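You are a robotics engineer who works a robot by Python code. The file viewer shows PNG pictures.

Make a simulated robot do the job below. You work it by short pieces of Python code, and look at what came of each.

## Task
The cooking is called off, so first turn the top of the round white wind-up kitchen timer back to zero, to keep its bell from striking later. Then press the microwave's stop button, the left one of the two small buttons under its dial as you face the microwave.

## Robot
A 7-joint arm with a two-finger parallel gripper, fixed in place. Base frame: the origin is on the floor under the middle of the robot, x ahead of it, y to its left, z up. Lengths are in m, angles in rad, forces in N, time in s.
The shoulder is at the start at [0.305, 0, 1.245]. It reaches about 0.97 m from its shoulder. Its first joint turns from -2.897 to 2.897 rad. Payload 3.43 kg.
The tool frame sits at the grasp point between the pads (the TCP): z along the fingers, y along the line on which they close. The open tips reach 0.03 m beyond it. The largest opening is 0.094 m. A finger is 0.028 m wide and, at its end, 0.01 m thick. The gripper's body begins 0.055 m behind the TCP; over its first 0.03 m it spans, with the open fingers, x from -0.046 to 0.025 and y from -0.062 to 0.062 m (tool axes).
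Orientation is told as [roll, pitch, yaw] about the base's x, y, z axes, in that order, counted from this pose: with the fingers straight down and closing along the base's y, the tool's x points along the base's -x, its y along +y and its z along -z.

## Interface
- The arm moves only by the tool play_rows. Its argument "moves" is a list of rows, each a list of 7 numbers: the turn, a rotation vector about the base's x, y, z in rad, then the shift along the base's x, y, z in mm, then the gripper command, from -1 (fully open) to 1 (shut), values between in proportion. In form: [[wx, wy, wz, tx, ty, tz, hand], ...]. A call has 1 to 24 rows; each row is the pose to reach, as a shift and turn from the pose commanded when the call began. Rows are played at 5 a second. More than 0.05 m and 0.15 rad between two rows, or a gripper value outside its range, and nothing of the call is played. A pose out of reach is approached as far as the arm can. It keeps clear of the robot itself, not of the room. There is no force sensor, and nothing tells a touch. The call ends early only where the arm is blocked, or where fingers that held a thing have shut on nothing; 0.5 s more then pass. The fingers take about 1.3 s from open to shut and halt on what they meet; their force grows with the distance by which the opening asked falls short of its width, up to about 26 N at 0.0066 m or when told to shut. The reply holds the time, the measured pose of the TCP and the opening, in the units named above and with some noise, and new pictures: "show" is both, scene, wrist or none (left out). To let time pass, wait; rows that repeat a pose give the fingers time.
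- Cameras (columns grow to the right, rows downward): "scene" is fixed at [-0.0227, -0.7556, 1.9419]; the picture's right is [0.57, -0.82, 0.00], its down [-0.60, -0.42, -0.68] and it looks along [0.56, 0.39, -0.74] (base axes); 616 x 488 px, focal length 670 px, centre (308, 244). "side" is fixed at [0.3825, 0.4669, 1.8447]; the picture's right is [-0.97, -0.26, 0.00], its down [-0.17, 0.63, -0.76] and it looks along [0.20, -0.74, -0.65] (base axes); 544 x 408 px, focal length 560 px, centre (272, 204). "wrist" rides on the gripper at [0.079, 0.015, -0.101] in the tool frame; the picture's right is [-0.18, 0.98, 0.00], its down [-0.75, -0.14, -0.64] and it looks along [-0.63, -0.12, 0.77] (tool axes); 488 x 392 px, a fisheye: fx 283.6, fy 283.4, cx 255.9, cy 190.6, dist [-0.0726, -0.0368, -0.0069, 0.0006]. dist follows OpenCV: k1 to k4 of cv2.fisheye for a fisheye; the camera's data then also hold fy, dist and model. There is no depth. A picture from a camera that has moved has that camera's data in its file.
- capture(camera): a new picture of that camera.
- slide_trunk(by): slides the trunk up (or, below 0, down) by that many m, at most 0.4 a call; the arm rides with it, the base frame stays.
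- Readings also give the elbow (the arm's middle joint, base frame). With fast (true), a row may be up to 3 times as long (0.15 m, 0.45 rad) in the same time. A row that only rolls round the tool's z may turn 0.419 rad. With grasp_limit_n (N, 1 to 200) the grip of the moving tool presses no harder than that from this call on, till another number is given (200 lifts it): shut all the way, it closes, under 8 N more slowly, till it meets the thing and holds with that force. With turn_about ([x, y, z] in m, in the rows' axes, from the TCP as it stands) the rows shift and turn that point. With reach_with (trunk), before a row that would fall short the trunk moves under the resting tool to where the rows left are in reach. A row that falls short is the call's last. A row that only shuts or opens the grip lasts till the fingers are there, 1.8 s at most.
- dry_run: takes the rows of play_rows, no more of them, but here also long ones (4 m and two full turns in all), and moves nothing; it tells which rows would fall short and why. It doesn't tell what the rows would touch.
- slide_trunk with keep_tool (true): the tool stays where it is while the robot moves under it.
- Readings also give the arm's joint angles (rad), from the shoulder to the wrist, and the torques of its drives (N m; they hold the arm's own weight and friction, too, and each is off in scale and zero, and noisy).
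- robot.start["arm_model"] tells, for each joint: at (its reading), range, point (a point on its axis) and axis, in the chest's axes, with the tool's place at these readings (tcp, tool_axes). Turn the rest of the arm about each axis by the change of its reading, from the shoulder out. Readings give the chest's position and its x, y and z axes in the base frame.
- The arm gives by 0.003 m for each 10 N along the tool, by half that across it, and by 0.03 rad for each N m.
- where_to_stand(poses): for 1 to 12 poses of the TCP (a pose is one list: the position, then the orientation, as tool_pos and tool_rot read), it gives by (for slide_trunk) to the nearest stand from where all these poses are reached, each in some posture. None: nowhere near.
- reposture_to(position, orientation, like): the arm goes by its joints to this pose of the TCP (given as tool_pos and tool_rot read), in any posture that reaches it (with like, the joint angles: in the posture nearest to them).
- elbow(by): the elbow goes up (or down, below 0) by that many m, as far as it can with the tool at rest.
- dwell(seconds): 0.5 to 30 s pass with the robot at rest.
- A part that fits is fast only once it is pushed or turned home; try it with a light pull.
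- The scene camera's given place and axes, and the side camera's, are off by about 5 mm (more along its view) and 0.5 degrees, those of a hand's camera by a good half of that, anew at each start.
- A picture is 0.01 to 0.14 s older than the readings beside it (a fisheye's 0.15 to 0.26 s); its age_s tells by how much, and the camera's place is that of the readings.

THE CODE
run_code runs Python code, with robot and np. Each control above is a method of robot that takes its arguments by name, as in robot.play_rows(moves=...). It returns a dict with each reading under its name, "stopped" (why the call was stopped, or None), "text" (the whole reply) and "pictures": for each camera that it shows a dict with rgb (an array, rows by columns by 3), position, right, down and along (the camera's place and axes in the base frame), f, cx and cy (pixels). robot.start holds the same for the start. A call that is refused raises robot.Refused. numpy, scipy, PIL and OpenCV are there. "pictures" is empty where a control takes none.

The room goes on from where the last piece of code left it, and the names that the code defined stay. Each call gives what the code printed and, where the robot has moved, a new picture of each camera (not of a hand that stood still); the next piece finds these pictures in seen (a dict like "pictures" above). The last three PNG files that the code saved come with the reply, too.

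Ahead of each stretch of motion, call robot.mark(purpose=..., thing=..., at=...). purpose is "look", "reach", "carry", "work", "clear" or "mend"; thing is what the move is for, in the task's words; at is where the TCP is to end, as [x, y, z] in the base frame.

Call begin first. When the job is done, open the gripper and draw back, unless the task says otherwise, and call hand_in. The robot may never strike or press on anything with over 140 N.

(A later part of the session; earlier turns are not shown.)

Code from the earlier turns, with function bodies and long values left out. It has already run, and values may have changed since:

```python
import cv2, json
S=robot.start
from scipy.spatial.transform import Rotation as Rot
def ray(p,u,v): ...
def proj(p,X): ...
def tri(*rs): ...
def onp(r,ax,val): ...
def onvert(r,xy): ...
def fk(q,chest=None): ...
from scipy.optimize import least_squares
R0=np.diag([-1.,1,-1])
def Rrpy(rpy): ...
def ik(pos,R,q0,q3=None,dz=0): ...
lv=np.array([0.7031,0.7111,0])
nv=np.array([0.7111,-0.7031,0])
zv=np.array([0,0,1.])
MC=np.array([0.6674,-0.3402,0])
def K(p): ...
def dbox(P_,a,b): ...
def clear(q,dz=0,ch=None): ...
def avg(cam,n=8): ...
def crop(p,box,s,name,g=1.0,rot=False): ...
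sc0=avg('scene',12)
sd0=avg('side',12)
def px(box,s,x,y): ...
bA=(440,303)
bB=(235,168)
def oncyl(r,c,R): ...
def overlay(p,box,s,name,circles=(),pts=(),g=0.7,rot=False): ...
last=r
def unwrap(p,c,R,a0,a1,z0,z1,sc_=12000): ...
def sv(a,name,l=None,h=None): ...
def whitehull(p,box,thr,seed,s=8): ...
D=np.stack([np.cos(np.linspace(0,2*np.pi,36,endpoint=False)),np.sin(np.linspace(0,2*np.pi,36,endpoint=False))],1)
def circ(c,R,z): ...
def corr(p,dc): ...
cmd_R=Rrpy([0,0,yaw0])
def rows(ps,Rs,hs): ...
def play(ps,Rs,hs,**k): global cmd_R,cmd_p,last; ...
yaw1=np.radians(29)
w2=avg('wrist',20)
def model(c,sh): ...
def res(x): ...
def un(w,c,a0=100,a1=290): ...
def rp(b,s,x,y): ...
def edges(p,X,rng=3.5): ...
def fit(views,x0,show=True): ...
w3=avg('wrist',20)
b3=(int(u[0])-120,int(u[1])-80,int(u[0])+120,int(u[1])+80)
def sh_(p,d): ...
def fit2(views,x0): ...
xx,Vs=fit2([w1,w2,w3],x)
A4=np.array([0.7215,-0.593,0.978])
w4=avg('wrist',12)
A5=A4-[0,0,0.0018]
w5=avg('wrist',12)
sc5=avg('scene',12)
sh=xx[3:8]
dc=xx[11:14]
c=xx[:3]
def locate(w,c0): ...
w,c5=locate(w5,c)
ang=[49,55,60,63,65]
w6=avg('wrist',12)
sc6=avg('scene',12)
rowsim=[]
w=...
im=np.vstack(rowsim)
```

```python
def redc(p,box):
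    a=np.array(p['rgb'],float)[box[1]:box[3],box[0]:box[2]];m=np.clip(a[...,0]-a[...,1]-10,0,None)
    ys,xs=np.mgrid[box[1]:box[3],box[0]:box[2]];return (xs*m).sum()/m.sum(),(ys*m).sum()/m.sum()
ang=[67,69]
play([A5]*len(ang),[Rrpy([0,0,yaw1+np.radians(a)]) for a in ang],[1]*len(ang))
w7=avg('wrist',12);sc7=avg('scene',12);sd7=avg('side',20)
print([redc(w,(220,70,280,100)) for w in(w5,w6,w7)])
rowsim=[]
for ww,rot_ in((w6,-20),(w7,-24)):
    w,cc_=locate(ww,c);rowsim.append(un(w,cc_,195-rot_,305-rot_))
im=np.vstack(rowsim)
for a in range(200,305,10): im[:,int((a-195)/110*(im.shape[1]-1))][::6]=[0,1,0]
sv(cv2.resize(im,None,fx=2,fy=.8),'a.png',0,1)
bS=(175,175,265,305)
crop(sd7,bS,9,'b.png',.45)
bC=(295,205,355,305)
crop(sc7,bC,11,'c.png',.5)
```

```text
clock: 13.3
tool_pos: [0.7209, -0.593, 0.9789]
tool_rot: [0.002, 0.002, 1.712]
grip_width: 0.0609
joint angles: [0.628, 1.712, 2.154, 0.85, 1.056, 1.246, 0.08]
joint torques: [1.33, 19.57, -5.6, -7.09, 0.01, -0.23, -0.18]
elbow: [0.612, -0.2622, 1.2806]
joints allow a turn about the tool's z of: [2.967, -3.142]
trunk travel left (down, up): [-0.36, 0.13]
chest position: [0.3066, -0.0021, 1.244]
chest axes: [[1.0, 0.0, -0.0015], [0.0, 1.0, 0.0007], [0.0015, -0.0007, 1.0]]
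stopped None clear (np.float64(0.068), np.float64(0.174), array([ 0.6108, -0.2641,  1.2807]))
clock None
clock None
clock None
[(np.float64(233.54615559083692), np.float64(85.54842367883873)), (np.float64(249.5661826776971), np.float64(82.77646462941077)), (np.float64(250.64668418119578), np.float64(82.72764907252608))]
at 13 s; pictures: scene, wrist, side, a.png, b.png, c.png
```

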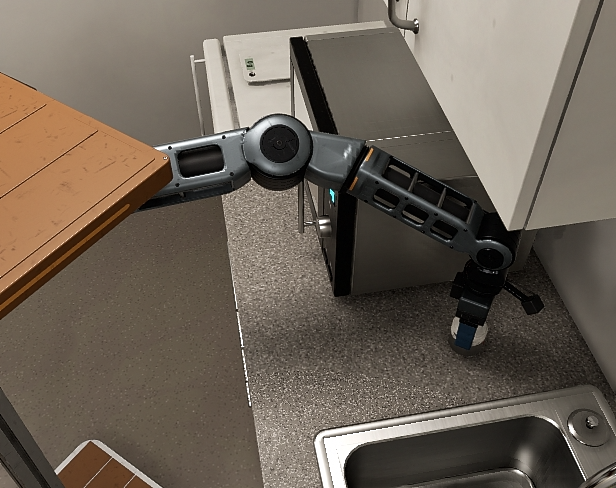

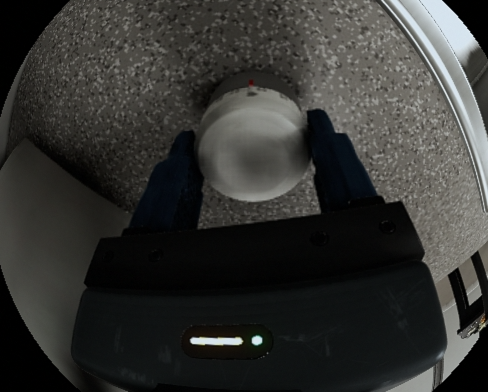

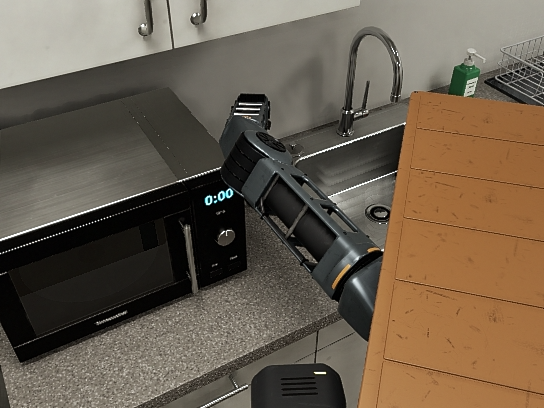

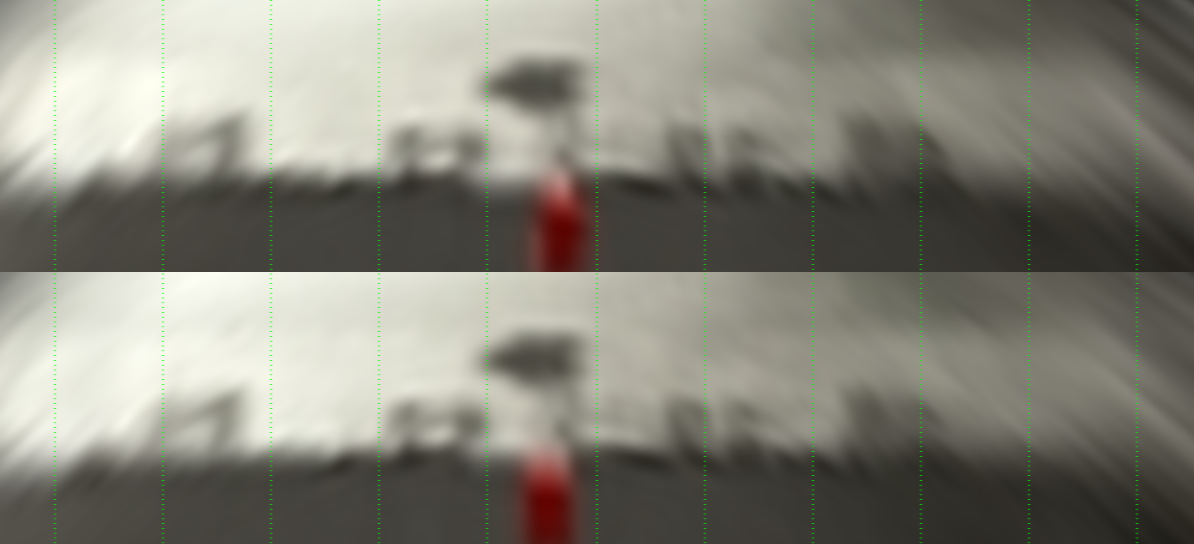

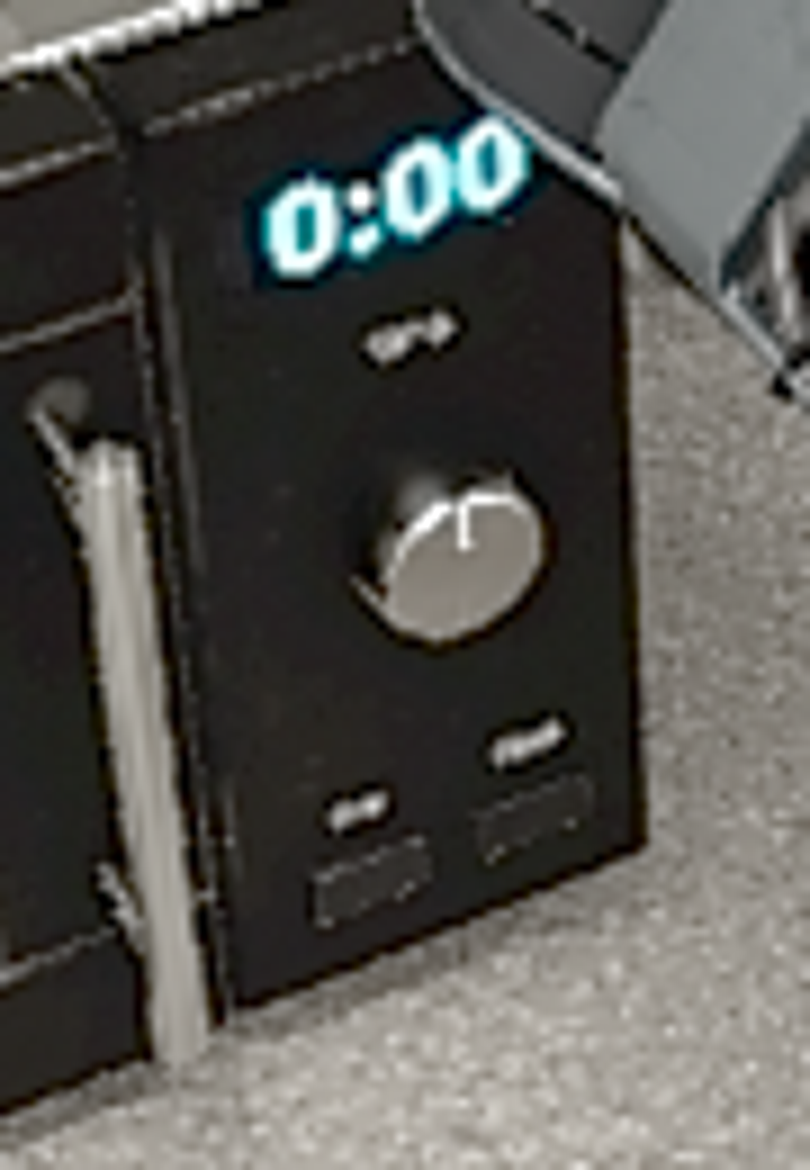

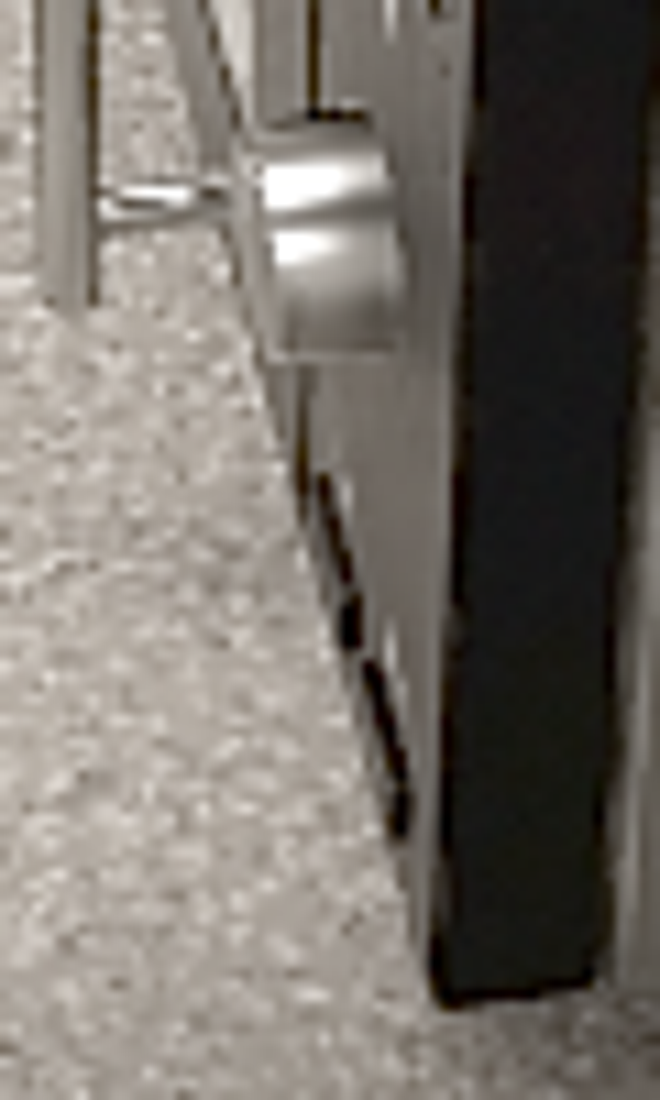

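```python
def t2(a,b_): 
    X,e=tri(ray(sc7,*a),ray(sd7,*b_));return X,K(X)[0],np.round(e,4)
feat=dict(stop=(px(bC,11,323,565),px(bS,9,372,884)),start=(px(bC,11,374,752),px(bS,9,535,818)),dial=(px(bC,11,258,240),px(bS,9,462,566)),
 corner=(px(bC,11,435,1005),px(bS,9,648,848)),hbot=(px(bC,11,68,295),px(bS,9,183,1050)),htop=((280+122/6-.5,130+205/6-.5),px(bS,9,108,460)),
 seamtop=((280+272/6-.5,130+113/6-.5),px(bS,9,128,138)),
 lstop=(px(bC,11,346,495),px(bS,9,360,808)),lstart=(px(bC,11,393,665),px(bS,9,528,742)))
for k,(a,b_) in feat.items(): print(k,*t2(a,b_))
print('side: timer top proj',proj(sd0,[.7215,-.593,.971]),px(bB,16,325,228),'scene',proj(sc0,[.7215,-.593,.971]),px(bA,14,445,280))
for z in(.915,.92,.925): 
    a=onp(ray(sd7,*px(bS,9,648,848)),2,z);b_=onp(ray(sd7,21,362),2,z);print(a,b_,np.degrees(np.arctan2(*(b_-a)[1::-1])))
```

```text
stop [ 0.7071 -0.2872  0.9649] [-0.0091  0.0656  0.9649] [0.0011 0.0011]
start [ 0.6768 -0.3181  0.964 ] [-0.0089  0.0223  0.964 ] [0.0011 0.0011]
dial [ 0.6798 -0.2903  1.0723] [-0.0263  0.0442  1.0723] [0.0012 0.0012]
corner [ 0.6576 -0.3442  0.932 ] [-0.0042 -0.0097  0.932 ] [0.0013 0.0013]
hbot [ 0.7269 -0.2184  0.9764] [-0.0433  0.1284  0.9764] [0.0008 0.0008]
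htop [ 0.7259 -0.2197  1.1546] [-0.0431  0.1268  1.1546] [0.0001 0.0001]
seamtop [ 0.7356 -0.2649  1.2026] [-0.0045  0.1015  1.2026] [0.0015 0.0015]
lstop [ 0.7092 -0.2911  0.9851] [-0.0049  0.0643  0.9851] [0. 0.]
lstart [ 0.6782 -0.3204  0.9872] [-0.0062  0.0217  0.9872] [0.0011 0.0011]
side: timer top proj [[250.0942 182.832 ]] (254.8125, 181.75) scene [[471.0863 322.2465]] (471.2857142857143, 322.5)
[ 0.6615 -0.3584  0.915 ] [ 1.0098 -0.0133  0.915 ] 44.73894984863861
[ 0.66  -0.354  0.92 ] [ 1.0064 -0.0107  0.92  ] 44.73894984863859
[ 0.6585 -0.3496  0.925 ] [ 1.0031 -0.0081  0.925 ] 44.73894984863858
at 13 s; pictures: none, as the robot has not moved
```

```python
robot.mark(purpose="clear",thing="top of the kitchen timer",at=[0.70,-0.58,1.03])
play([A5],[cmd_R],[-0.85])
w8=avg('wrist',12)
print([redc(w,(220,70,280,100)) for w in(w7,w8)])
crop(w8,b3,5,'a.png',.8,rot=True)
sdc=dict(sd7);sdc['cx']=sd7['cx']+4.7;sdc['cy']=sd7['cy']-1
for k,(a,b_) in feat.items():
    X,e=tri(ray(sc7,*a),ray(sdc,*b_));print(k,X,K(X)[0],np.round(e,4))
```

```text
clock: 14.3
tool_pos: [0.7206, -0.5922, 0.976]
tool_rot: [0.002, 0.002, 1.712]
grip_width: 0.0871
joint angles: [0.63, 1.709, 2.155, 0.845, 1.056, 1.246, 0.082]
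joint torques: [0.32, 20.75, -6.13, -7.07, -0.03, -0.13, -0.13]
elbow: [0.6117, -0.2613, 1.277]
joints allow a turn about the tool's z of: [2.967, -3.142]
trunk travel left (down, up): [-0.36, 0.13]
chest position: [0.3066, -0.0023, 1.244]
chest axes: [[1.0, 0.0, -0.0016], [0.0, 1.0, 0.0009], [0.0016, -0.0009, 1.0]]
stopped None clear (np.float64(0.067), np.float64(0.175), array([ 0.6104, -0.265 ,  1.2795]))
clock None
[(np.float64(250.64668418119578), np.float64(82.72764907252608)), (np.float64(251.75322325265776), np.float64(83.96282892256653))]
stop [ 0.7147 -0.2845  0.9594] [-0.0055  0.0729  0.9594] [0.0019 0.0019]
start [ 0.6845 -0.3156  0.9583] [-0.0052  0.0295  0.9583] [0.002 0.002]
dial [ 0.687  -0.2876  1.0677] [-0.0231  0.0512  1.0677] [0.0016 0.0016]
corner [ 0.6655 -0.3418  0.9259] [-0.0002 -0.0025  0.9259] [0.002 0.002]
hbot [ 0.7342 -0.2155  0.9715] [-0.0402  0.1356  0.9715] [0.0021 0.0021]
htop [ 0.7325 -0.2167  1.151 ] [-0.0405  0.1336  1.151 ] [0.0025 0.0025]
seamtop [ 0.7424 -0.262   1.199 ] [-0.0016  0.1083  1.199 ] [0.0007 0.0007]
lstop [ 0.7168 -0.2884  0.9798] [-0.0013  0.0715  0.9798] [0.0029 0.0029]
lstart [ 0.6858 -0.3179  0.9817] [-0.0026  0.0288  0.9817] [0.0019 0.0019]
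at 14 s; pictures: scene, wrist, side, a.png
```

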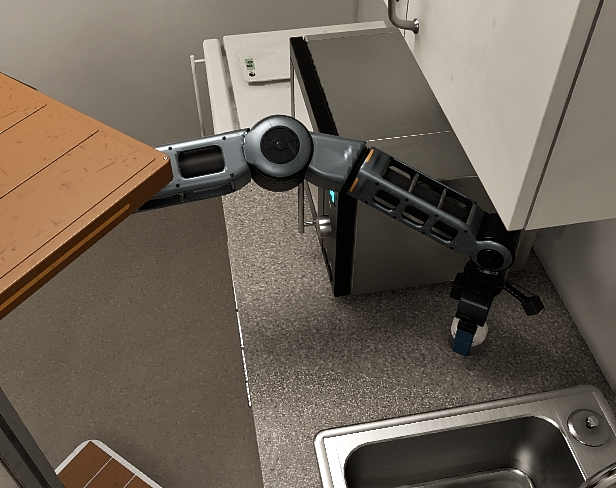

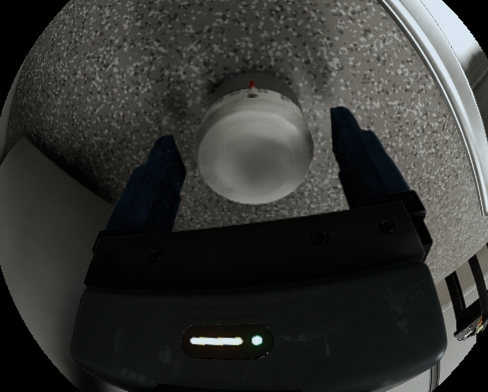

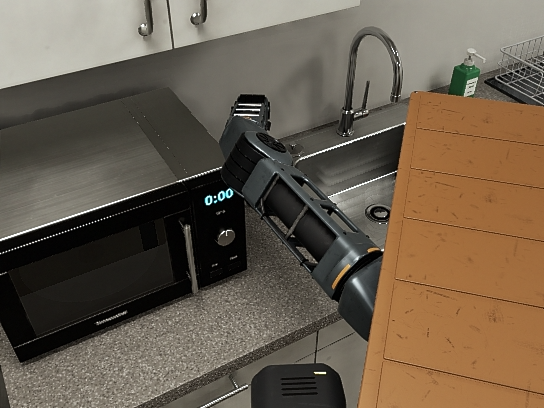

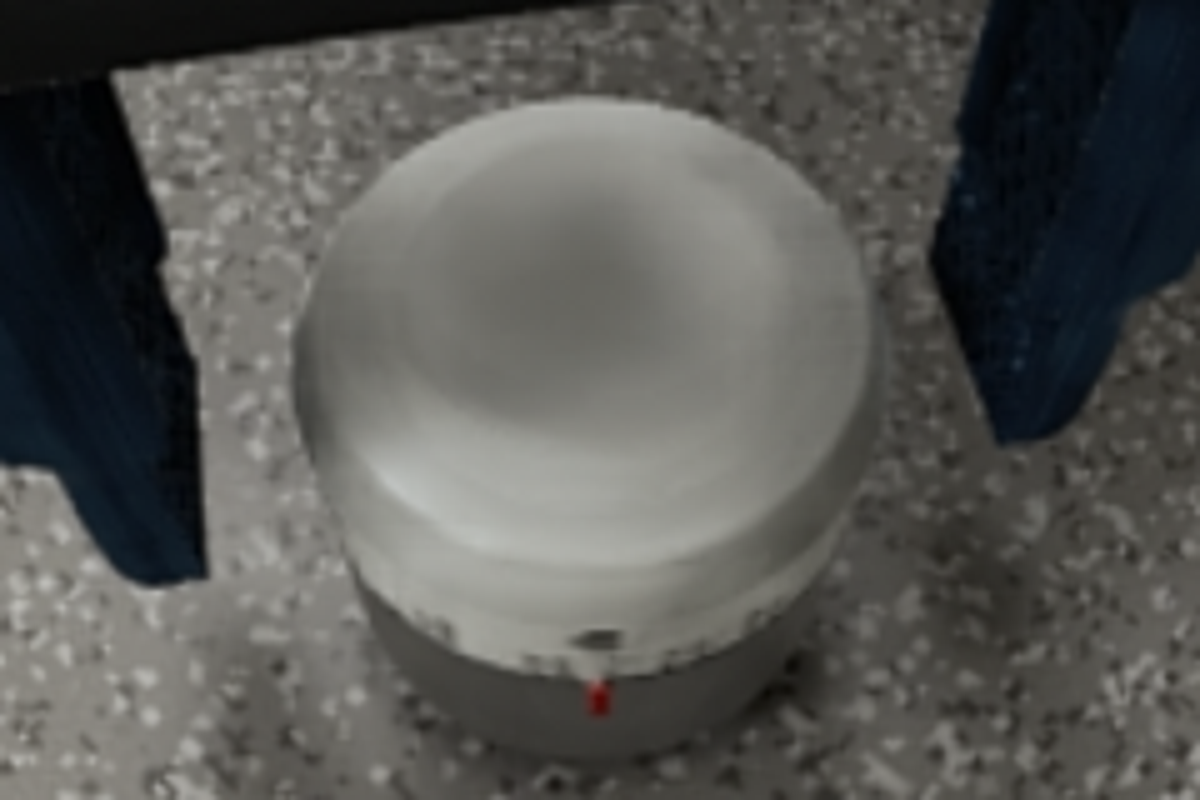

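```python
from scipy.interpolate import PchipInterpolator,CubicSpline
def W(k): k=np.array(k,float); return MC+k[0]*nv+k[1]*lv+k[2]*zv
tilt=np.radians(28)
def Rpress(t):
    z=nv*np.cos(t)-zv*np.sin(t);x_=nv*np.sin(t)+zv*np.cos(t);return Rot.from_matrix(np.stack([x_,np.cross(z,x_),z],1)).as_matrix()
RP=Rpress(tilt);edge=np.array([0.013,0,0.03])
Bk=np.array([-0.0055,0.072,0.96])
B1=W(Bk+[-0.04,0,0.002])-RP@edge;print(B1,K(B1))
k0=K(A5)[0]
way=np.array([k0,k0+[0,0,.022],k0+[-.012,0,.048],[0.13,-0.14,1.04],[0.0,-0.115,1.025],[-0.085,-0.04,0.997],[-0.098,0.035,0.975],K(B1)[0]])
d=np.r_[0,np.cumsum(np.linalg.norm(np.diff(way,axis=0),axis=1))];sp=PchipInterpolator(d,way);print(d[-1])
st=np.array([10,18,24,30,36,42,44,44,44,44,44,42,38,32,24,15,7.]);ss=np.cumsum(st)/st.sum()*d[-1]
ps=[W(sp(a)) for a in ss]
rv=Rot.from_matrix(RP@cmd_R.T).as_rotvec();print(np.linalg.norm(rv))
rw=np.array([0,0,0,4,8,11,13,13,13,13,13,12,10,8,5,2,0.]);fr=np.cumsum(rw)/rw.sum()
Rs=[Rot.from_rotvec(rv*a).as_matrix()@cmd_R for a in fr]
hs_=[-.85]*4+[1]*13
import itertools
def boxpts(a,b_,n=5): return np.array(list(itertools.product(*[np.linspace(a[i],b_[i],n) for i in range(3)])))
body=np.vstack([boxpts([-.046,-.065,-.14],[.03,.065,-.055]),boxpts([.06,-.005,-.135],[.11,.04,-.09])])
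def handclear(p,R,op=.01):
    P_=np.vstack([body,boxpts([-.014,-op-.008,-.055],[.014,op+.008,.03])])@R.T+p
    return np.round([dbox(P_,[-.002,0,.92],[.4,.49,1.2]),dbox(P_,[-.024,.03,1.046],[0,.072,1.09]),dbox(P_,[-.048,.127,.97],[0,.143,1.152]),P_[:,2].min()-.912],3)
q=np.array(last['joint angles'])
for p,R,h in zip(ps,Rs,hs_):
    q,e=ik(p,R,q);print(K(p)[0],np.round(q,2),round(e,3),handclear(p,R,.05),*clear(q))
print(robot.dry_run(moves=rows(ps,Rs,hs_))['text'])
print('press',handclear(W(Bk+[.003,0,0])-RP@edge,RP))
```

```text
[ 0.6625 -0.2341  0.9646] [[-0.0781  0.072   0.9646]]
0.49904348369843476
1.2461103616989997
[ 0.2162 -0.1417  0.9857] [0.63 1.72 2.15 0.84 1.05 1.26 0.09] 0.0 [0.062 0.23  0.289 0.044] 0.07 0.171 [ 0.6105 -0.2637  1.2822]
[ 0.2159 -0.1417  1.0022] [0.62 1.74 2.14 0.85 1.04 1.28 0.08] 0.0 [0.062 0.23  0.289 0.06 ] 0.081 0.159 [ 0.611  -0.2615  1.2923]
[ 0.2056 -0.1417  1.0231] [0.59 1.79 2.14 0.94 1.04 1.28 0.05] 0.0 [0.062 0.222 0.281 0.081] 0.096 0.142 [ 0.6164 -0.2502  1.3129]
[ 0.1841 -0.1415  1.0325] [ 0.52  1.86  2.13  1.13  1.05  1.19 -0.06] 0.0 [0.06  0.202 0.261 0.089] 0.105 0.131 [ 0.6277 -0.226   1.3394]
[ 0.148  -0.1406  1.0391] [ 0.44  1.95  2.14  1.39  1.1   1.05 -0.24] 0.0 [0.057 0.166 0.228 0.094] 0.113 0.129 [ 0.6367 -0.1922  1.3753]
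[ 0.1082 -0.1385  1.0394] [ 0.37  2.05  2.16  1.64  1.21  0.86 -0.48] 0.0 [0.052 0.124 0.195 0.092] 0.114 0.144 [ 0.6361 -0.163   1.4111]
[ 0.0665 -0.1325  1.0356] [ 0.32  2.14  2.2   1.88  1.44  0.69 -0.83] 0.0 [0.044 0.086 0.171 0.087] 0.108 0.175 [ 0.6283 -0.1404  1.4436]
[ 0.0264 -0.1233  1.0297] [ 0.23  2.14  2.15  2.09  1.83  0.7  -1.25] 0.0 [0.042 0.069 0.161 0.08 ] 0.113 0.213 [ 0.6384 -0.1117  1.445 ]
[-0.0095 -0.1112  1.0231] [ 0.12  2.07  2.07  2.27  2.17  0.85 -1.57] 0.0 [0.047 0.067 0.156 0.073] 0.126 0.242 [ 0.6601 -0.0803  1.4212]
[-0.0455 -0.0889  1.0142] [ 0.03  1.98  2.06  2.44  2.44  1.03 -1.77] 0.0 [0.037 0.061 0.145 0.065] 0.149 0.276 [ 0.6806 -0.0461  1.3877]
[-0.075  -0.0588  1.0034] [-0.07  1.88  2.11  2.56  2.7   1.2  -1.88] 0.0 [0.033 0.055 0.128 0.056] 0.175 0.315 [ 0.6958 -0.0073  1.3485]
[-0.0887 -0.0274  0.993 ] [-0.29  1.61  2.06  2.57  2.86  1.31 -1.66] 0.155 [0.048 0.061 0.099 0.048] 0.177 0.4 [0.7014 0.0794 1.2395]
[-0.0958  0.0069  0.9829] [-1.    0.51  1.86  2.57  2.86  1.43 -0.36] 0.209 [0.057 0.075 0.065 0.04 ] 0.189 0.461 [0.4373 0.1343 0.8866]
[-0.098   0.0355  0.9748] [-1.98  0.22  2.57  2.57  2.86  1.35  0.09] 0.131 [0.061 0.084 0.038 0.034] 0.205 0.486 [0.3022 0.0582 0.8439]
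[-0.0911  0.0549  0.9694] [-2.01  0.24  2.57  2.56  2.86  1.29  0.08] 0.024 [0.056 0.086 0.017 0.03 ] 0.209 0.491 [0.296  0.0671 0.8454]
[-0.0825  0.0666  0.9661] [-2.02  0.23  2.55  2.53  2.86  1.25  0.09] 0.0 [0.047 0.084 0.006 0.028] 0.202 0.49 [0.2977 0.0635 0.8447]
[-0.0781  0.072   0.9646] [-2.03  0.22  2.54  2.51  2.84  1.25  0.11] 0.0 [0.043 0.083 0.007 0.026] 0.197 0.489 [0.3001 0.059  0.844 ]
would fall short: row 12, 13, 14, 15, 16, 17 (row 12: joint 4 at its end (1 is at the shoulder); short by 0.035 m and 0.122 rad; another posture of the arm reaches the last pose; with reach_with the robot looks for a place from which the rows are in reach)
press [0.    0.041 0.022 0.024]
at 14 s; pictures: scene, wrist, side
```

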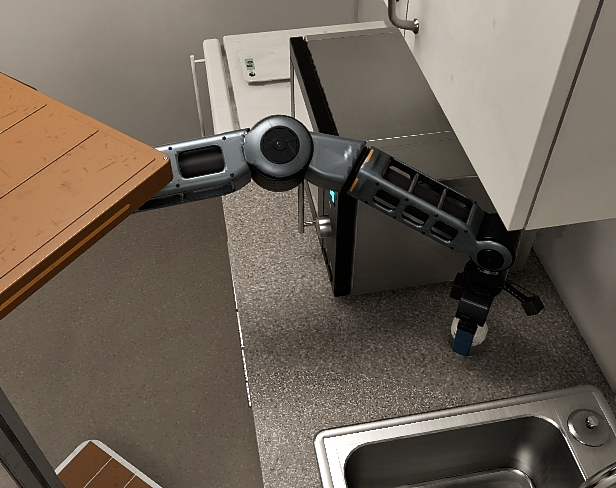

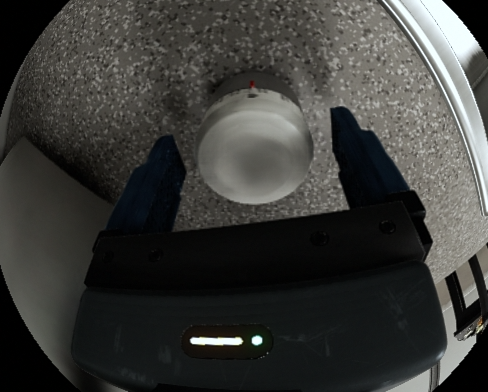

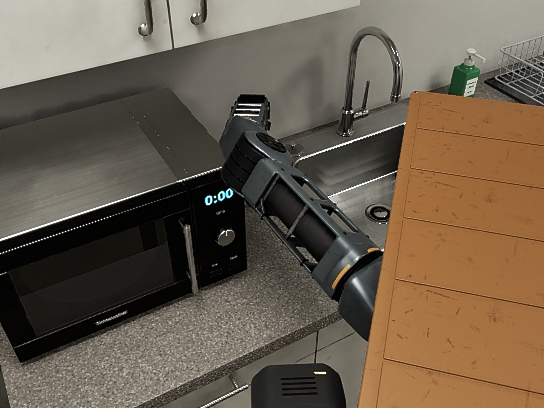

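```python
def mkpath(dz,tilt,zs=None,st=None,rw=None,gap=.04):
    RP=Rpress(tilt);B1=W(Bk+[-gap,0,0.002])-RP@edge
    ks=k0+[0,0,dz]
    way=np.array([ks,[0.11,-0.14,(ks[2]+1.01)/2+.008],[0.0,-0.12,1.01],[-0.078,-0.05,0.982],[-0.092,0.03,0.968],K(B1)[0]])
    d=np.r_[0,np.cumsum(np.linalg.norm(np.diff(way,axis=0),axis=1))];sp=PchipInterpolator(d,way)
    st=np.array([12,26,36,40,40,40,40,40,40,38,35,30,24,15,7.]);ss=np.cumsum(st)/st.sum()*d[-1]
    ps=[W(sp(a)) for a in ss]
    rv=Rot.from_matrix(RP@cmd_R.T).as_rotvec()
    rw=np.array([2,6,9,11,12,12,12,12,11,9,7,5,3,1,0.]);fr=np.cumsum(rw)/rw.sum()
    return ps,[Rot.from_rotvec(rv*a).as_matrix()@cmd_R for a in fr]
for dz,t in((.09,30),):
    ps,Rs=mkpath(dz,np.radians(t))
    q=np.array(last['joint angles']);print(dz,t,clear(q,dz))
    for i,(p,R) in enumerate(zip(ps,Rs)):
        q,e=ik(p,R,q,dz=dz);print(K(p)[0],np.round(q,2),round(e,3),handclear(p,R,.05 if i<9 else .01),*clear(q,dz))
    for q3 in(1.0,1.3,1.6,1.9,2.2):
        qq,e=ik(ps[-1],Rs[-1],q,q3,dz=dz);print(q3,np.round(qq,2),round(e,3),*clear(qq,dz))
    print('press',handclear(W(Bk+[.003,0,0])-Rs[-1]@edge,Rs[-1]))
def rpy(R): return Rot.from_matrix(R@R0.T).as_euler('xyz').tolist()
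print(robot.where_to_stand(poses=[[*map(float,p),*rpy(R)] for p,R in list(zip(ps,Rs))[3:]])['text'])
```

```text
0.09 30 (np.float64(0.142), np.float64(0.092), array([ 0.6104, -0.2644,  1.3684]))
[ 0.2042 -0.1417  1.0646] [0.59 1.74 2.16 0.96 1.07 1.19 0.02] 0.0 [0.061 0.222 0.278 0.122] 0.139 0.092 [ 0.62   -0.2512  1.3789]
[ 0.1785 -0.1415  1.0605] [ 0.52  1.8   2.18  1.18  1.12  1.05 -0.14] 0.0 [0.059 0.196 0.253 0.116] 0.137 0.093 [ 0.6348 -0.2252  1.4034]
[ 0.1433 -0.1409  1.0537] [ 0.45  1.88  2.23  1.44  1.23  0.87 -0.38] 0.0 [0.055 0.159 0.22  0.107] 0.131 0.105 [ 0.6435 -0.1997  1.4327]
[ 0.1048 -0.1398  1.0448] [ 0.41  1.95  2.29  1.68  1.44  0.7  -0.72] 0.0 [0.052 0.118 0.19  0.097] 0.123 0.13 [ 0.6438 -0.1827  1.4605]
[ 0.066  -0.1358  1.0332] [ 0.34  1.94  2.25  1.88  1.86  0.69 -1.16] 0.0 [0.047 0.085 0.174 0.084] 0.106 0.165 [ 0.6577 -0.1574  1.4564]
[ 0.0282 -0.1282  1.02  ] [ 0.24  1.85  2.19  2.06  2.24  0.85 -1.49] 0.0 [0.048 0.074 0.166 0.07 ] 0.105 0.199 [ 0.6799 -0.1248  1.4229]
[-0.006  -0.1177  1.0079] [ 0.16  1.75  2.18  2.2   2.52  1.03 -1.69] 0.0 [0.054 0.075 0.164 0.058] 0.126 0.237 [ 0.695  -0.097   1.3832]
[-0.0405 -0.0968  0.9969] [ 0.08  1.65  2.23  2.32  2.78  1.2  -1.83] 0.0 [0.043 0.068 0.155 0.049] 0.155 0.274 [ 0.7046 -0.0638  1.3431]
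[-0.0691 -0.0671  0.9867] [ 0.03  1.62  2.28  2.39  2.86  1.31 -1.91] 0.174 [0.031 0.065 0.135 0.041] 0.171 0.291 [ 0.7075 -0.0413  1.3293]
[-0.0822 -0.0361  0.9786] [ 0.32  1.83  2.57  2.42  2.86  1.37 -2.4 ] 0.369 [0.051 0.078 0.112 0.036] 0.171 0.225 [ 0.675  -0.148   1.4064]
[-0.0894 -0.0016  0.9719] [ 0.26  1.8   2.57  2.42  2.86  1.43 -2.39] 0.538 [0.054 0.085 0.092 0.031] 0.174 0.236 [ 0.6859 -0.1232  1.3953]
[-0.092   0.0286  0.9681] [ 0.19  1.8   2.57  2.42  2.86  1.44 -2.39] 0.669 [0.057 0.088 0.081 0.028] 0.178 0.248 [ 0.6932 -0.0989  1.3931]
[-0.0876  0.0514  0.9665] [ 0.14  1.81  2.57  2.4   2.86  1.41 -2.37] 0.748 [0.053 0.087 0.059 0.027] 0.169 0.258 [ 0.6968 -0.0799  1.3972]
[-0.0813  0.0655  0.9659] [ 0.11  1.82  2.57  2.38  2.86  1.36 -2.36] 0.783 [0.046 0.082 0.044 0.027] 0.161 0.265 [ 0.6982 -0.0677  1.4026]
[-0.078   0.072   0.9657] [ 0.1   1.83  2.57  2.37  2.86  1.33 -2.34] 0.793 [0.043 0.079 0.038 0.027] 0.156 0.268 [ 0.6985 -0.0616  1.4059]
1.0 [-1.43  0.56  2.2   2.34  2.86  0.95 -0.25] 0.156 0.188 0.473 [0.3627 0.1853 0.9797]
1.3 [-1.48  0.53  2.23  2.34  2.86  0.94 -0.21] 0.138 0.19 0.476 [0.3524 0.179  0.975 ]
1.6 [-1.54  0.5   2.27  2.34  2.86  0.94 -0.17] 0.116 0.191 0.478 [0.3401 0.1705 0.9694]
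1.9 [-1.62  0.47  2.32  2.34  2.86  0.95 -0.12] 0.091 0.193 0.48 [0.3249 0.1583 0.9628]
2.2 [ 0.1   1.83  2.57  2.37  2.86  1.33 -2.34] 0.793 0.156 0.268 [ 0.6985 -0.0616  1.4059]
press [0.    0.037 0.02  0.025]
by: 0.1
at 14 s; pictures: scene, wrist, side
```

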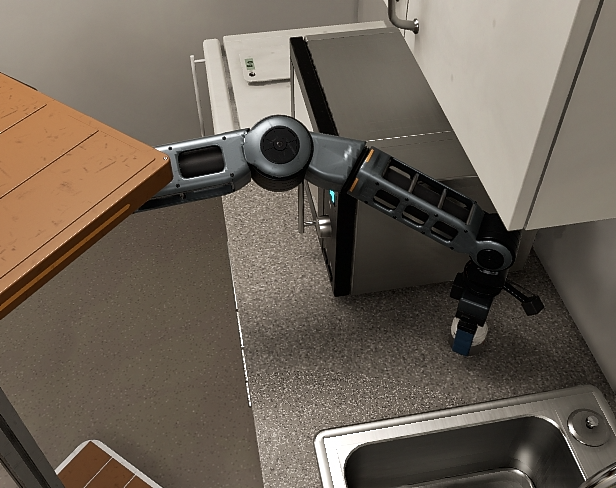

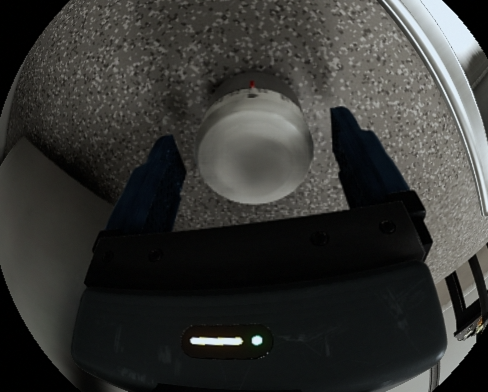

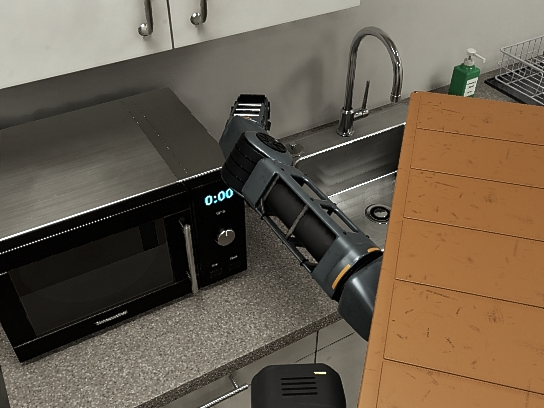

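```python
qn=np.array(last['joint angles']);dz=.09
RP=Rpress(np.radians(30));B1=W(Bk+[-.05,0,0.004])-RP@edge
for q3 in(1.0,1.4,1.8,2.1,2.3,2.5):
    qq,e=ik(B1,RP,np.array([-.2,1.4,q3,2.37,.2,-1.3,1.2]),q3,dz=dz)
    hc=[];ks=[]
    for s_ in np.linspace(0,1,21):
        p,R=fk(qn+(qq-qn)*s_,np.array(S['chest position'])+[0,0,dz]);hc.append(handclear(p[-1],R,.01));ks.append(K(p[-1])[0])
    print(q3,np.round(qq,2),round(e,3),*clear(qq,dz),np.min(hc,0),ks[10],ks[15])
print('slanted')
for yw in(15,20,25,30):
  for t in (30,36):
    R=Rot.from_rotvec([0,0,np.radians(yw)]).as_matrix()@Rpress(np.radians(t));p=W(Bk+[-.03,0,0])-R@edge
    for q3 in(1.2,1.7,2.2):
        qq,e=ik(p,R,np.array([0,1.5,q3,2.3,2.6,1.3,-1.7]),q3,dz=dz);print(yw,t,np.round(qq,2),round(e,3),*clear(qq,dz),handclear(W(Bk)-R@edge,R))
```

```text
1.0 [-1.15  0.83  2.22  2.37  0.02 -0.92  2.36] 0.058 0.2 0.482 [0.4485 0.2433 1.0454] [ 0.     0.     0.004 -0.072] [ 0.0526 -0.0246  0.8742] [-0.0067  0.0262  0.9081]
1.4 [-1.15  0.84  2.23  2.37  0.04 -0.91  2.34] 0.039 0.202 0.484 [0.4491 0.2448 1.0471] [ 0.     0.001  0.005 -0.074] [ 0.0509 -0.0234  0.8726] [-0.0088  0.0258  0.9066]
1.8 [-1.15  0.84  2.24  2.37  0.06 -0.91  2.32] 0.02 0.203 0.486 [0.4499 0.2462 1.0487] [ 0.     0.003  0.006 -0.075] [ 0.0492 -0.0222  0.8709] [-0.0108  0.0253  0.9052]
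2.1 [-1.15  0.85  2.25  2.37  0.07 -0.91  2.3 ] 0.007 0.204 0.487 [0.4507 0.2473 1.0501] [ 0.     0.004  0.007 -0.076] [ 0.0481 -0.0214  0.8699] [-0.0122  0.025   0.9042]
2.3 [-0.85  1.14  2.3   2.37  0.27 -0.98  1.79] 0.0 0.205 0.488 [0.5604 0.2481 1.1436] [ 0.     0.     0.003 -0.044] [ 0.0794 -0.0402  0.901 ] [0.0078 0.0125 0.924 ]
2.5 [-0.45  1.51  2.5   2.37  0.41 -1.18  1.16] 0.0 0.205 0.455 [0.6746 0.1531 1.277 ] [ 0.     0.     0.017 -0.013] [ 0.1132 -0.0736  0.9332] [ 0.0291 -0.0095  0.9393]
slanted
15 30 [-1.71  0.36  2.34  2.32  2.86  1.05 -0.15] 0.51 0.178 0.467 [0.3168 0.1182 0.9477] [0.    0.03  0.038 0.025]
15 30 [ 0.15  1.73  2.57  2.33  2.86  1.55 -2.52] 0.439 0.157 0.259 [ 0.7002 -0.0813  1.3672] [0.    0.03  0.038 0.025]
15 30 [ 0.15  1.73  2.57  2.33  2.86  1.55 -2.52] 0.439 0.157 0.259 [ 0.7002 -0.0813  1.3672] [0.    0.03  0.038 0.025]
15 36 [-1.22  0.49  1.99  2.34  2.86  1.25 -0.45] 0.495 0.163 0.438 [0.3992 0.1525 0.9719] [0.    0.021 0.032 0.026]
15 36 [ 0.11  1.78  2.57  2.34  2.86  1.42 -2.5 ] 0.315 0.155 0.265 [ 0.7008 -0.0672  1.3859] [0.    0.021 0.032 0.026]
15 36 [ 0.11  1.78  2.57  2.34  2.86  1.42 -2.5 ] 0.315 0.155 0.265 [ 0.7008 -0.0672  1.3859] [0.    0.021 0.032 0.026]
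20 30 [ 0.16  1.7   2.57  2.32  2.86  1.62 -2.57] 0.316 0.159 0.259 [ 0.7002 -0.0853  1.355 ] [0.    0.028 0.039 0.025]
20 30 [ 0.16  1.7   2.57  2.32  2.86  1.62 -2.57] 0.316 0.159 0.259 [ 0.7002 -0.0853  1.355 ] [0.    0.028 0.039 0.025]
20 30 [ 0.16  1.7   2.57  2.32  2.86  1.62 -2.57] 0.316 0.159 0.259 [ 0.7002 -0.0853  1.355 ] [0.    0.028 0.039 0.025]
20 36 [-0.01  1.67  2.44  2.33  2.86  1.51 -2.36] 0.252 0.153 0.299 [ 0.7089 -0.0212  1.3449] [0.    0.019 0.038 0.026]
20 36 [ 0.11  1.75  2.56  2.33  2.86  1.49 -2.54] 0.203 0.157 0.266 [ 0.7021 -0.0682  1.3728] [0.    0.019 0.038 0.026]
20 36 [ 0.12  1.75  2.57  2.33  2.86  1.49 -2.55] 0.2 0.157 0.264 [ 0.7014 -0.0714  1.3745] [0.    0.019 0.038 0.026]
25 30 [ 0.16  1.67  2.57  2.3   2.86  1.67 -2.62] 0.189 0.158 0.26 [ 0.6999 -0.0885  1.3434] [0.    0.025 0.04  0.025]
25 30 [ 0.16  1.67  2.57  2.3   2.86  1.67 -2.62] 0.189 0.158 0.26 [ 0.6999 -0.0885  1.3434] [0.    0.025 0.04  0.025]
25 30 [ 0.16  1.67  2.57  2.3   2.86  1.67 -2.62] 0.189 0.158 0.26 [ 0.6999 -0.0885  1.3434] [0.    0.025 0.04  0.025]
25 36 [-0.04  1.61  2.4   2.32  2.86  1.59 -2.36] 0.175 0.152 0.311 [ 0.7092 -0.0131  1.321 ] [0.    0.016 0.04  0.026]
25 36 [ 0.04  1.67  2.48  2.32  2.86  1.57 -2.48] 0.127 0.156 0.286 [ 0.7073 -0.043   1.343 ] [0.    0.016 0.04  0.026]
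25 36 [ 0.13  1.72  2.57  2.32  2.86  1.55 -2.6 ] 0.082 0.159 0.263 [ 0.7017 -0.0749  1.3636] [0.    0.016 0.04  0.026]
30 30 [ 0.1   1.6   2.48  2.28  2.86  1.74 -2.55] 0.131 0.157 0.283 [ 0.7041 -0.0647  1.3152] [0.    0.023 0.04  0.025]
30 30 [ 0.14  1.63  2.53  2.29  2.86  1.73 -2.62] 0.089 0.157 0.27 [ 0.7017 -0.0802  1.3255] [0.    0.023 0.04  0.025]
30 30 [ 0.17  1.65  2.57  2.29  2.86  1.72 -2.66] 0.06 0.154 0.262 [ 0.6994 -0.0911  1.3324] [0.    0.023 0.04  0.025]
30 36 [-0.08  1.53  2.33  2.3   2.86  1.67 -2.32] 0.124 0.149 0.333 [0.7071 0.0006 1.2895] [0.    0.014 0.04  0.026]
30 36 [-0.03  1.57  2.39  2.31  2.86  1.66 -2.4 ] 0.081 0.152 0.314 [ 0.7083 -0.0173  1.3061] [0.    0.014 0.04  0.026]
30 36 [ 0.03  1.62  2.45  2.31  2.86  1.64 -2.5 ] 0.033 0.156 0.294 [ 0.7076 -0.0394  1.3246] [0.    0.014 0.04  0.026]
at 14 s; pictures: none, as the robot has not moved
```

```python
chz=np.array(S['chest position'])+[0,0,dz]
def timerclear(p,R,op=.05):
    P_=np.vstack([body,boxpts([-.014,-op-.008,-.055],[.014,op+.008,.03])])@R.T+p
    return np.hypot(np.maximum(np.linalg.norm(P_[:,:2]-A5[:2],axis=1)-.032,0),np.maximum(P_[:,2]-.973,0)).min()
def leg(qa,qb,pr=False):
    hc=[]
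    for s_ in np.linspace(0,1,13):
        q=qa+(qb-qa)*s_;p,R=fk(q,chz);hc.append([*handclear(p[-1],R,.05),timerclear(p[-1],R),*clear(q,dz)[:2]])
        if pr: print(K(p[-1])[0],R[:,2],np.round(hc[-1],3),p[3])
    return np.round(np.min(hc,0),3)
for km in([-.03,-.12,1.08],[-.06,-.11,1.06],[-.06,-.11,1.10],[0.02,-.14,1.08],[0.02,-.14,1.12],[-.09,-.05,1.08]):
  for t in(20,30):
    R=Rpress(np.radians(t))
    for q3 in(2.0,2.3):
        qq,e=ik(W(km),R,np.array([0.1,1.8,q3,2.2,.2,-1.0,1.2]),q3,dz=dz)
        print(km,t,np.round(qq,2),round(e,3),leg(qn,qq))
```

```text
[-0.03, -0.12, 1.08] 20 [-0.1   1.13  2.    2.41  0.25 -1.63  1.62] 0.0 [0.062 0.092 0.184 0.022 0.    0.007 0.092]
[-0.03, -0.12, 1.08] 20 [ 0.26  1.68  2.3   2.41 -0.01 -1.72  0.9 ] 0.0 [0.062 0.092 0.184 0.073 0.033 0.068 0.092]
[-0.03, -0.12, 1.08] 30 [ 0.02  1.4   2.    2.42 -0.1  -1.64  1.37] 0.0 [0.062 0.092 0.183 0.06  0.024 0.029 0.092]
[-0.03, -0.12, 1.08] 30 [ 0.3   1.84  2.3   2.42 -0.25 -1.53  0.8 ] 0.0 [0.062 0.092 0.183 0.092 0.044 0.098 0.092]
[-0.06, -0.11, 1.06] 20 [-0.41  0.74  2.05  2.46  0.44 -1.47  2.03] 0.003 [ 0.054  0.082  0.179 -0.055  0.     0.     0.092]
[-0.06, -0.11, 1.06] 20 [ 0.15  1.52  2.3   2.46  0.14 -1.79  1.05] 0.0 [0.058 0.082 0.179 0.047 0.017 0.037 0.092]
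[-0.06, -0.11, 1.06] 30 [-0.14  1.13  2.    2.48  0.08 -1.67  1.64] 0.0 [0.058 0.082 0.178 0.021 0.    0.003 0.092]
[-0.06, -0.11, 1.06] 30 [ 0.23  1.71  2.3   2.48 -0.15 -1.64  0.88] 0.0 [0.058 0.082 0.178 0.072 0.031 0.069 0.092]
[-0.06, -0.11, 1.1] 20 [-0.15  1.1   2.    2.52  0.27 -1.69  1.69] 0.0 [0.058 0.082 0.179 0.017 0.    0.003 0.092]
[-0.06, -0.11, 1.1] 20 [ 0.24  1.71  2.3   2.52 -0.02 -1.8   0.89] 0.0 [0.058 0.082 0.179 0.075 0.036 0.073 0.092]
[-0.06, -0.11, 1.1] 30 [-0.    1.43  2.    2.53 -0.12 -1.71  1.34] 0.0 [0.058 0.082 0.178 0.064 0.026 0.038 0.092]
[-0.06, -0.11, 1.1] 30 [ 0.29  1.9   2.3   2.53 -0.27 -1.59  0.75] 0.0 [0.058 0.082 0.178 0.097 0.045 0.108 0.092]
[0.02, -0.14, 1.08] 20 [ 0.07  1.33  2.    2.27  0.11 -1.59  1.4 ] 0.0 [0.064 0.106 0.202 0.053 0.021 0.021 0.092]
[0.02, -0.14, 1.08] 20 [ 0.34  1.75  2.3   2.27 -0.1  -1.59  0.84] 0.0 [0.064 0.106 0.202 0.087 0.041 0.085 0.092]
[0.02, -0.14, 1.08] 30 [ 0.13  1.51  2.    2.28 -0.2  -1.53  1.27] 0.0 [0.064 0.106 0.202 0.079 0.034 0.048 0.092]
[0.02, -0.14, 1.08] 30 [ 0.37  1.88  2.3   2.28 -0.32 -1.4   0.8 ] 0.0 [0.064 0.106 0.202 0.101 0.048 0.112 0.092]
[0.02, -0.14, 1.12] 20 [ 0.13  1.53  2.    2.32 -0.04 -1.62  1.26] 0.0 [0.064 0.108 0.202 0.081 0.034 0.054 0.092]
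[0.02, -0.14, 1.12] 20 [ 0.37  1.9   2.3   2.32 -0.21 -1.56  0.76] 0.0 [0.064 0.108 0.202 0.104 0.049 0.118 0.092]
[0.02, -0.14, 1.12] 30 [ 0.17  1.7   2.    2.32 -0.33 -1.49  1.15] 0.0 [0.064 0.11  0.202 0.098 0.043 0.088 0.092]
[0.02, -0.14, 1.12] 30 [ 0.39  2.03  2.3   2.32 -0.4  -1.33  0.74] 0.0 [0.064 0.11  0.202 0.116 0.055 0.142 0.092]
[-0.09, -0.05, 1.08] 20 [-0.61  0.87  2.15  2.57  0.41 -1.39  1.99] 0.092 [ 0.025  0.035  0.12  -0.052  0.     0.     0.092]
[-0.09, -0.05, 1.08] 20 [-0.15  1.44  2.3   2.57  0.33 -1.68  1.26] 0.091 [0.041 0.036 0.12  0.025 0.    0.    0.092]
[-0.09, -0.05, 1.08] 30 [-0.45  0.98  2.    2.57  0.12 -1.55  1.91] 0.171 [ 0.03   0.031  0.121 -0.006  0.     0.     0.092]
[-0.09, -0.05, 1.08] 30 [ 0.01  1.69  2.3   2.57 -0.02 -1.6   1.  ] 0.171 [0.042 0.031 0.121 0.064 0.013 0.034 0.092]
at 14 s; pictures: none, as the robot has not moved
```

```python
RP=Rpress(np.radians(30))
km=np.array([-.045,-.10,1.05])
for q3 in(2.3,2.38,2.45,2.52):
    qq,e=ik(W(km),RP,np.array([0.1,1.8,q3,2.2,.2,-1.0,1.2]),q3,dz=dz);print(np.round(qq,2),e,leg(qn,qq))
qm,e=ik(W(km),RP,np.array([0.1,1.8,2.45,2.2,.2,-1.0,1.2]),2.45,dz=dz);leg(qn,qm,True)
B1=W(Bk+[-.04,0,0.002])-RP@edge
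way=np.array([km,[-0.076,-0.05,1.012],[-0.087,0.02,0.978],K(B1)[0]])
d=np.r_[0,np.cumsum(np.linalg.norm(np.diff(way,axis=0),axis=1))];sp=PchipInterpolator(d,way);print(d[-1])
st=np.array([12,22,28,30,30,28,24,18,12,6.]);ss=np.cumsum(st)/st.sum()*d[-1]
ps2=[W(sp(a)) for a in ss];q=qm
for i,p in enumerate(ps2):
    q,e=ik(p,RP,q,dz=dz);print(K(p)[0],np.round(q,2),round(e,3),handclear(p,RP,.05 if i<6 else .02),*clear(q,dz))
```

```text
[ 0.19  1.68  2.3   2.43 -0.11 -1.58  0.92] 6.007908777381409e-06 [0.043 0.072 0.165 0.069 0.024 0.057 0.092]
[ 0.27  1.77  2.38  2.43 -0.14 -1.57  0.79] 6.8048199435031576e-06 [0.043 0.072 0.165 0.073 0.03  0.073 0.092]
[ 0.35  1.84  2.45  2.43 -0.16 -1.55  0.68] 7.37126363674862e-06 [0.043 0.072 0.165 0.075 0.034 0.086 0.092]
[ 0.43  1.9   2.52  2.43 -0.19 -1.53  0.58] 7.836203768207668e-06 [0.043 0.072 0.165 0.074 0.037 0.099 0.092]
[ 0.2153 -0.1436  1.0683] [-0.001  -0.0023 -1.    ] [0.064 0.233 0.29  0.126 0.065 0.142 0.092] [ 0.6104 -0.2644  1.3684]
[ 0.2067 -0.1915  1.0502] [-0.0787 -0.1757 -0.9813] [0.088 0.245 0.299 0.101 0.04  0.134 0.104] [ 0.6165 -0.2566  1.372 ]
[ 0.1917 -0.2344  1.0393] [-0.1593 -0.3332 -0.9293] [0.112 0.241 0.305 0.085 0.034 0.125 0.116] [ 0.6224 -0.2487  1.3756]
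[ 0.1731 -0.2693  1.0344] [-0.2239 -0.4732 -0.852 ] [0.131 0.233 0.307 0.077 0.065 0.116 0.128] [ 0.6281 -0.2405  1.3792]
[ 0.1533 -0.2942  1.0339] [-0.2575 -0.5955 -0.7609] [0.146 0.224 0.306 0.075 0.076 0.107 0.14 ] [ 0.6336 -0.2322  1.3829]
[ 0.1339 -0.3075  1.0355] [-0.2506 -0.6995 -0.6693] [0.155 0.213 0.301 0.076 0.091 0.098 0.152] [ 0.6388 -0.2238  1.3865]
[ 0.1154 -0.3087  1.0374] [-0.1999 -0.7825 -0.5897] [0.156 0.199 0.292 0.078 0.108 0.089 0.164] [ 0.6438 -0.2152  1.3902]
[ 0.097  -0.2978  1.0381] [-0.1084 -0.8401 -0.5315] [0.15  0.183 0.279 0.079 0.119 0.086 0.178] [ 0.6485 -0.2065  1.3939]
[ 0.0773 -0.2751  1.0371] [ 0.0161 -0.8666 -0.4988] [0.137 0.167 0.264 0.079 0.11  0.092 0.191] [ 0.653  -0.1976  1.3976]
[ 0.0545 -0.242   1.0355] [ 0.1626 -0.8567 -0.4894] [0.115 0.146 0.242 0.079 0.104 0.106 0.202] [ 0.6573 -0.1886  1.4013]
[ 0.0269 -0.2002  1.0352] [ 0.3189 -0.8081 -0.4952] [0.101 0.124 0.215 0.082 0.12  0.127 0.211] [ 0.6612 -0.1795  1.405 ]
[-0.0064 -0.1519  1.039 ] [ 0.4732 -0.7229 -0.5035] [0.081 0.105 0.195 0.092 0.165 0.15  0.217] [ 0.665  -0.1702  1.4087]
[-0.045 -0.1    1.05 ] [ 0.6158 -0.6089 -0.5   ] [0.043 0.072 0.165 0.111 0.21  0.175 0.22 ] [ 0.6684 -0.1609  1.4125]
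0.20281165259696843
[-0.0516 -0.0925  1.0432] [ 0.34  1.82  2.48  2.44 -0.13 -1.57  0.67] 0.0 [0.038 0.065 0.159 0.104] 0.175 0.221 [ 0.6714 -0.1572  1.4057]
[-0.0627 -0.078   1.0312] [ 0.32  1.8   2.53  2.46 -0.07 -1.59  0.66] 0.0 [0.034 0.053 0.147 0.092] 0.174 0.224 [ 0.6768 -0.1491  1.3942]
[-0.0734 -0.0579  1.017 ] [ 0.26  1.75  2.57  2.46  0.02 -1.6   0.68] 0.0 [0.038 0.047 0.127 0.078] 0.173 0.236 [ 0.6878 -0.1256  1.3753]
[-0.0799 -0.0344  1.0028] [ 0.13  1.68  2.57  2.46  0.13 -1.57  0.78] 0.0 [0.045 0.052 0.103 0.064] 0.181 0.267 [ 0.7026 -0.0748  1.3471]
[-0.0848 -0.0086  0.9894] [-0.01  1.62  2.57  2.44  0.23 -1.51  0.88] 0.0 [0.05  0.066 0.078 0.05 ] 0.201 0.308 [ 0.7091 -0.0169  1.3226]
[-0.087   0.0165  0.9791] [-0.14  1.59  2.57  2.42  0.31 -1.43  0.95] 0.0 [0.052 0.076 0.053 0.04 ] 0.204 0.348 [0.7072 0.0338 1.308 ]
[-0.0857  0.0382  0.9727] [-0.23  1.58  2.57  2.4   0.36 -1.35  0.99] 0.0 [0.051 0.081 0.061 0.034] 0.203 0.376 [0.7023 0.0686 1.3041]
[-0.0825  0.055   0.9688] [-0.28  1.58  2.57  2.37  0.38 -1.29  1.  ] 0.0 [0.048 0.082 0.044 0.03 ] 0.199 0.392 [0.6983 0.0889 1.3053]
[-0.0796  0.0663  0.9666] [-0.31  1.59  2.57  2.36  0.4  -1.25  1.  ] 0.0 [0.045 0.08  0.033 0.028] 0.197 0.4 [0.6958 0.0999 1.3078]
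[-0.078   0.072   0.9657] [-0.32  1.59  2.57  2.35  0.4  -1.23  0.99] 0.0 [0.043 0.079 0.028 0.027] 0.195 0.404 [0.6946 0.1048 1.3095]
at 14 s; pictures: none, as the robot has not moved
```

```python
robot.mark(purpose="clear",thing="top of the kitchen timer",at=(A5+[0,0,.095]).tolist())
r=robot.slide_trunk(by=0.095);print(r['text']);last=r
dz=r['chest position'][2]-S['chest position'][2];chz=np.array(r['chest position'])
qm,e=ik(W(km),RP,qm,2.45,dz=dz);lg=leg(np.array(r['joint angles']),qm);print(lg)
assert r['stopped'] is None and lg[4]>.028 and lg[5]>.075
robot.mark(purpose="reach",thing="microwave's stop button",at=(W(Bk)-RP@edge).tolist())
r=robot.reposture_to(position=W(km).tolist(),orientation=rpy(RP),like=qm.tolist());print(r['text']);last=r
cmd_p=W(km);cmd_R=RP;print(cmd_p,rpy(RP))
```

```text
clock: 16.0
tool_pos: [0.7217, -0.5939, 1.0698]
tool_rot: [0.004, 0.0, 1.712]
grip_width: 0.0871
joint angles: [0.632, 1.705, 2.154, 0.841, 1.058, 1.248, 0.084]
joint torques: [-0.94, 21.6, -6.59, -7.4, 0.08, -0.24, -0.23]
elbow: [0.6082, -0.2624, 1.375]
trunk travel left (down, up): [-0.455, 0.035]
chest position: [0.3064, -0.0002, 1.3378]
chest axes: [[1.0, 0.0, -0.0016], [0.0, 1.0, 0.0009], [0.0016, -0.0009, 1.0]]
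[0.043 0.071 0.164 0.076 0.034 0.085 0.089]
clock: 21.1
tool_pos: [0.5649, -0.3801, 1.0498]
tool_rot: [0.006, 1.049, 2.369]
grip_width: 0.0871
joint angles: [0.316, 1.791, 2.416, 2.426, -0.145, -1.569, 0.733]
joint torques: [0.04, 13.07, -6.05, -0.35, 0.64, -0.9, -0.1]
elbow: [0.6805, -0.1462, 1.4031]
trunk travel left (down, up): [-0.455, 0.035]
chest position: [0.3068, -0.0008, 1.3385]
chest axes: [[1.0, 0.0, -0.0015], [0.0, 1.0, 0.0004], [0.0015, -0.0004, 1.0]]
[ 0.5651 -0.3797  1.05  ] [4.440892098500626e-16, 1.0471975511965979, 2.361851338351494]
at 21 s; pictures: scene, wrist, side
```

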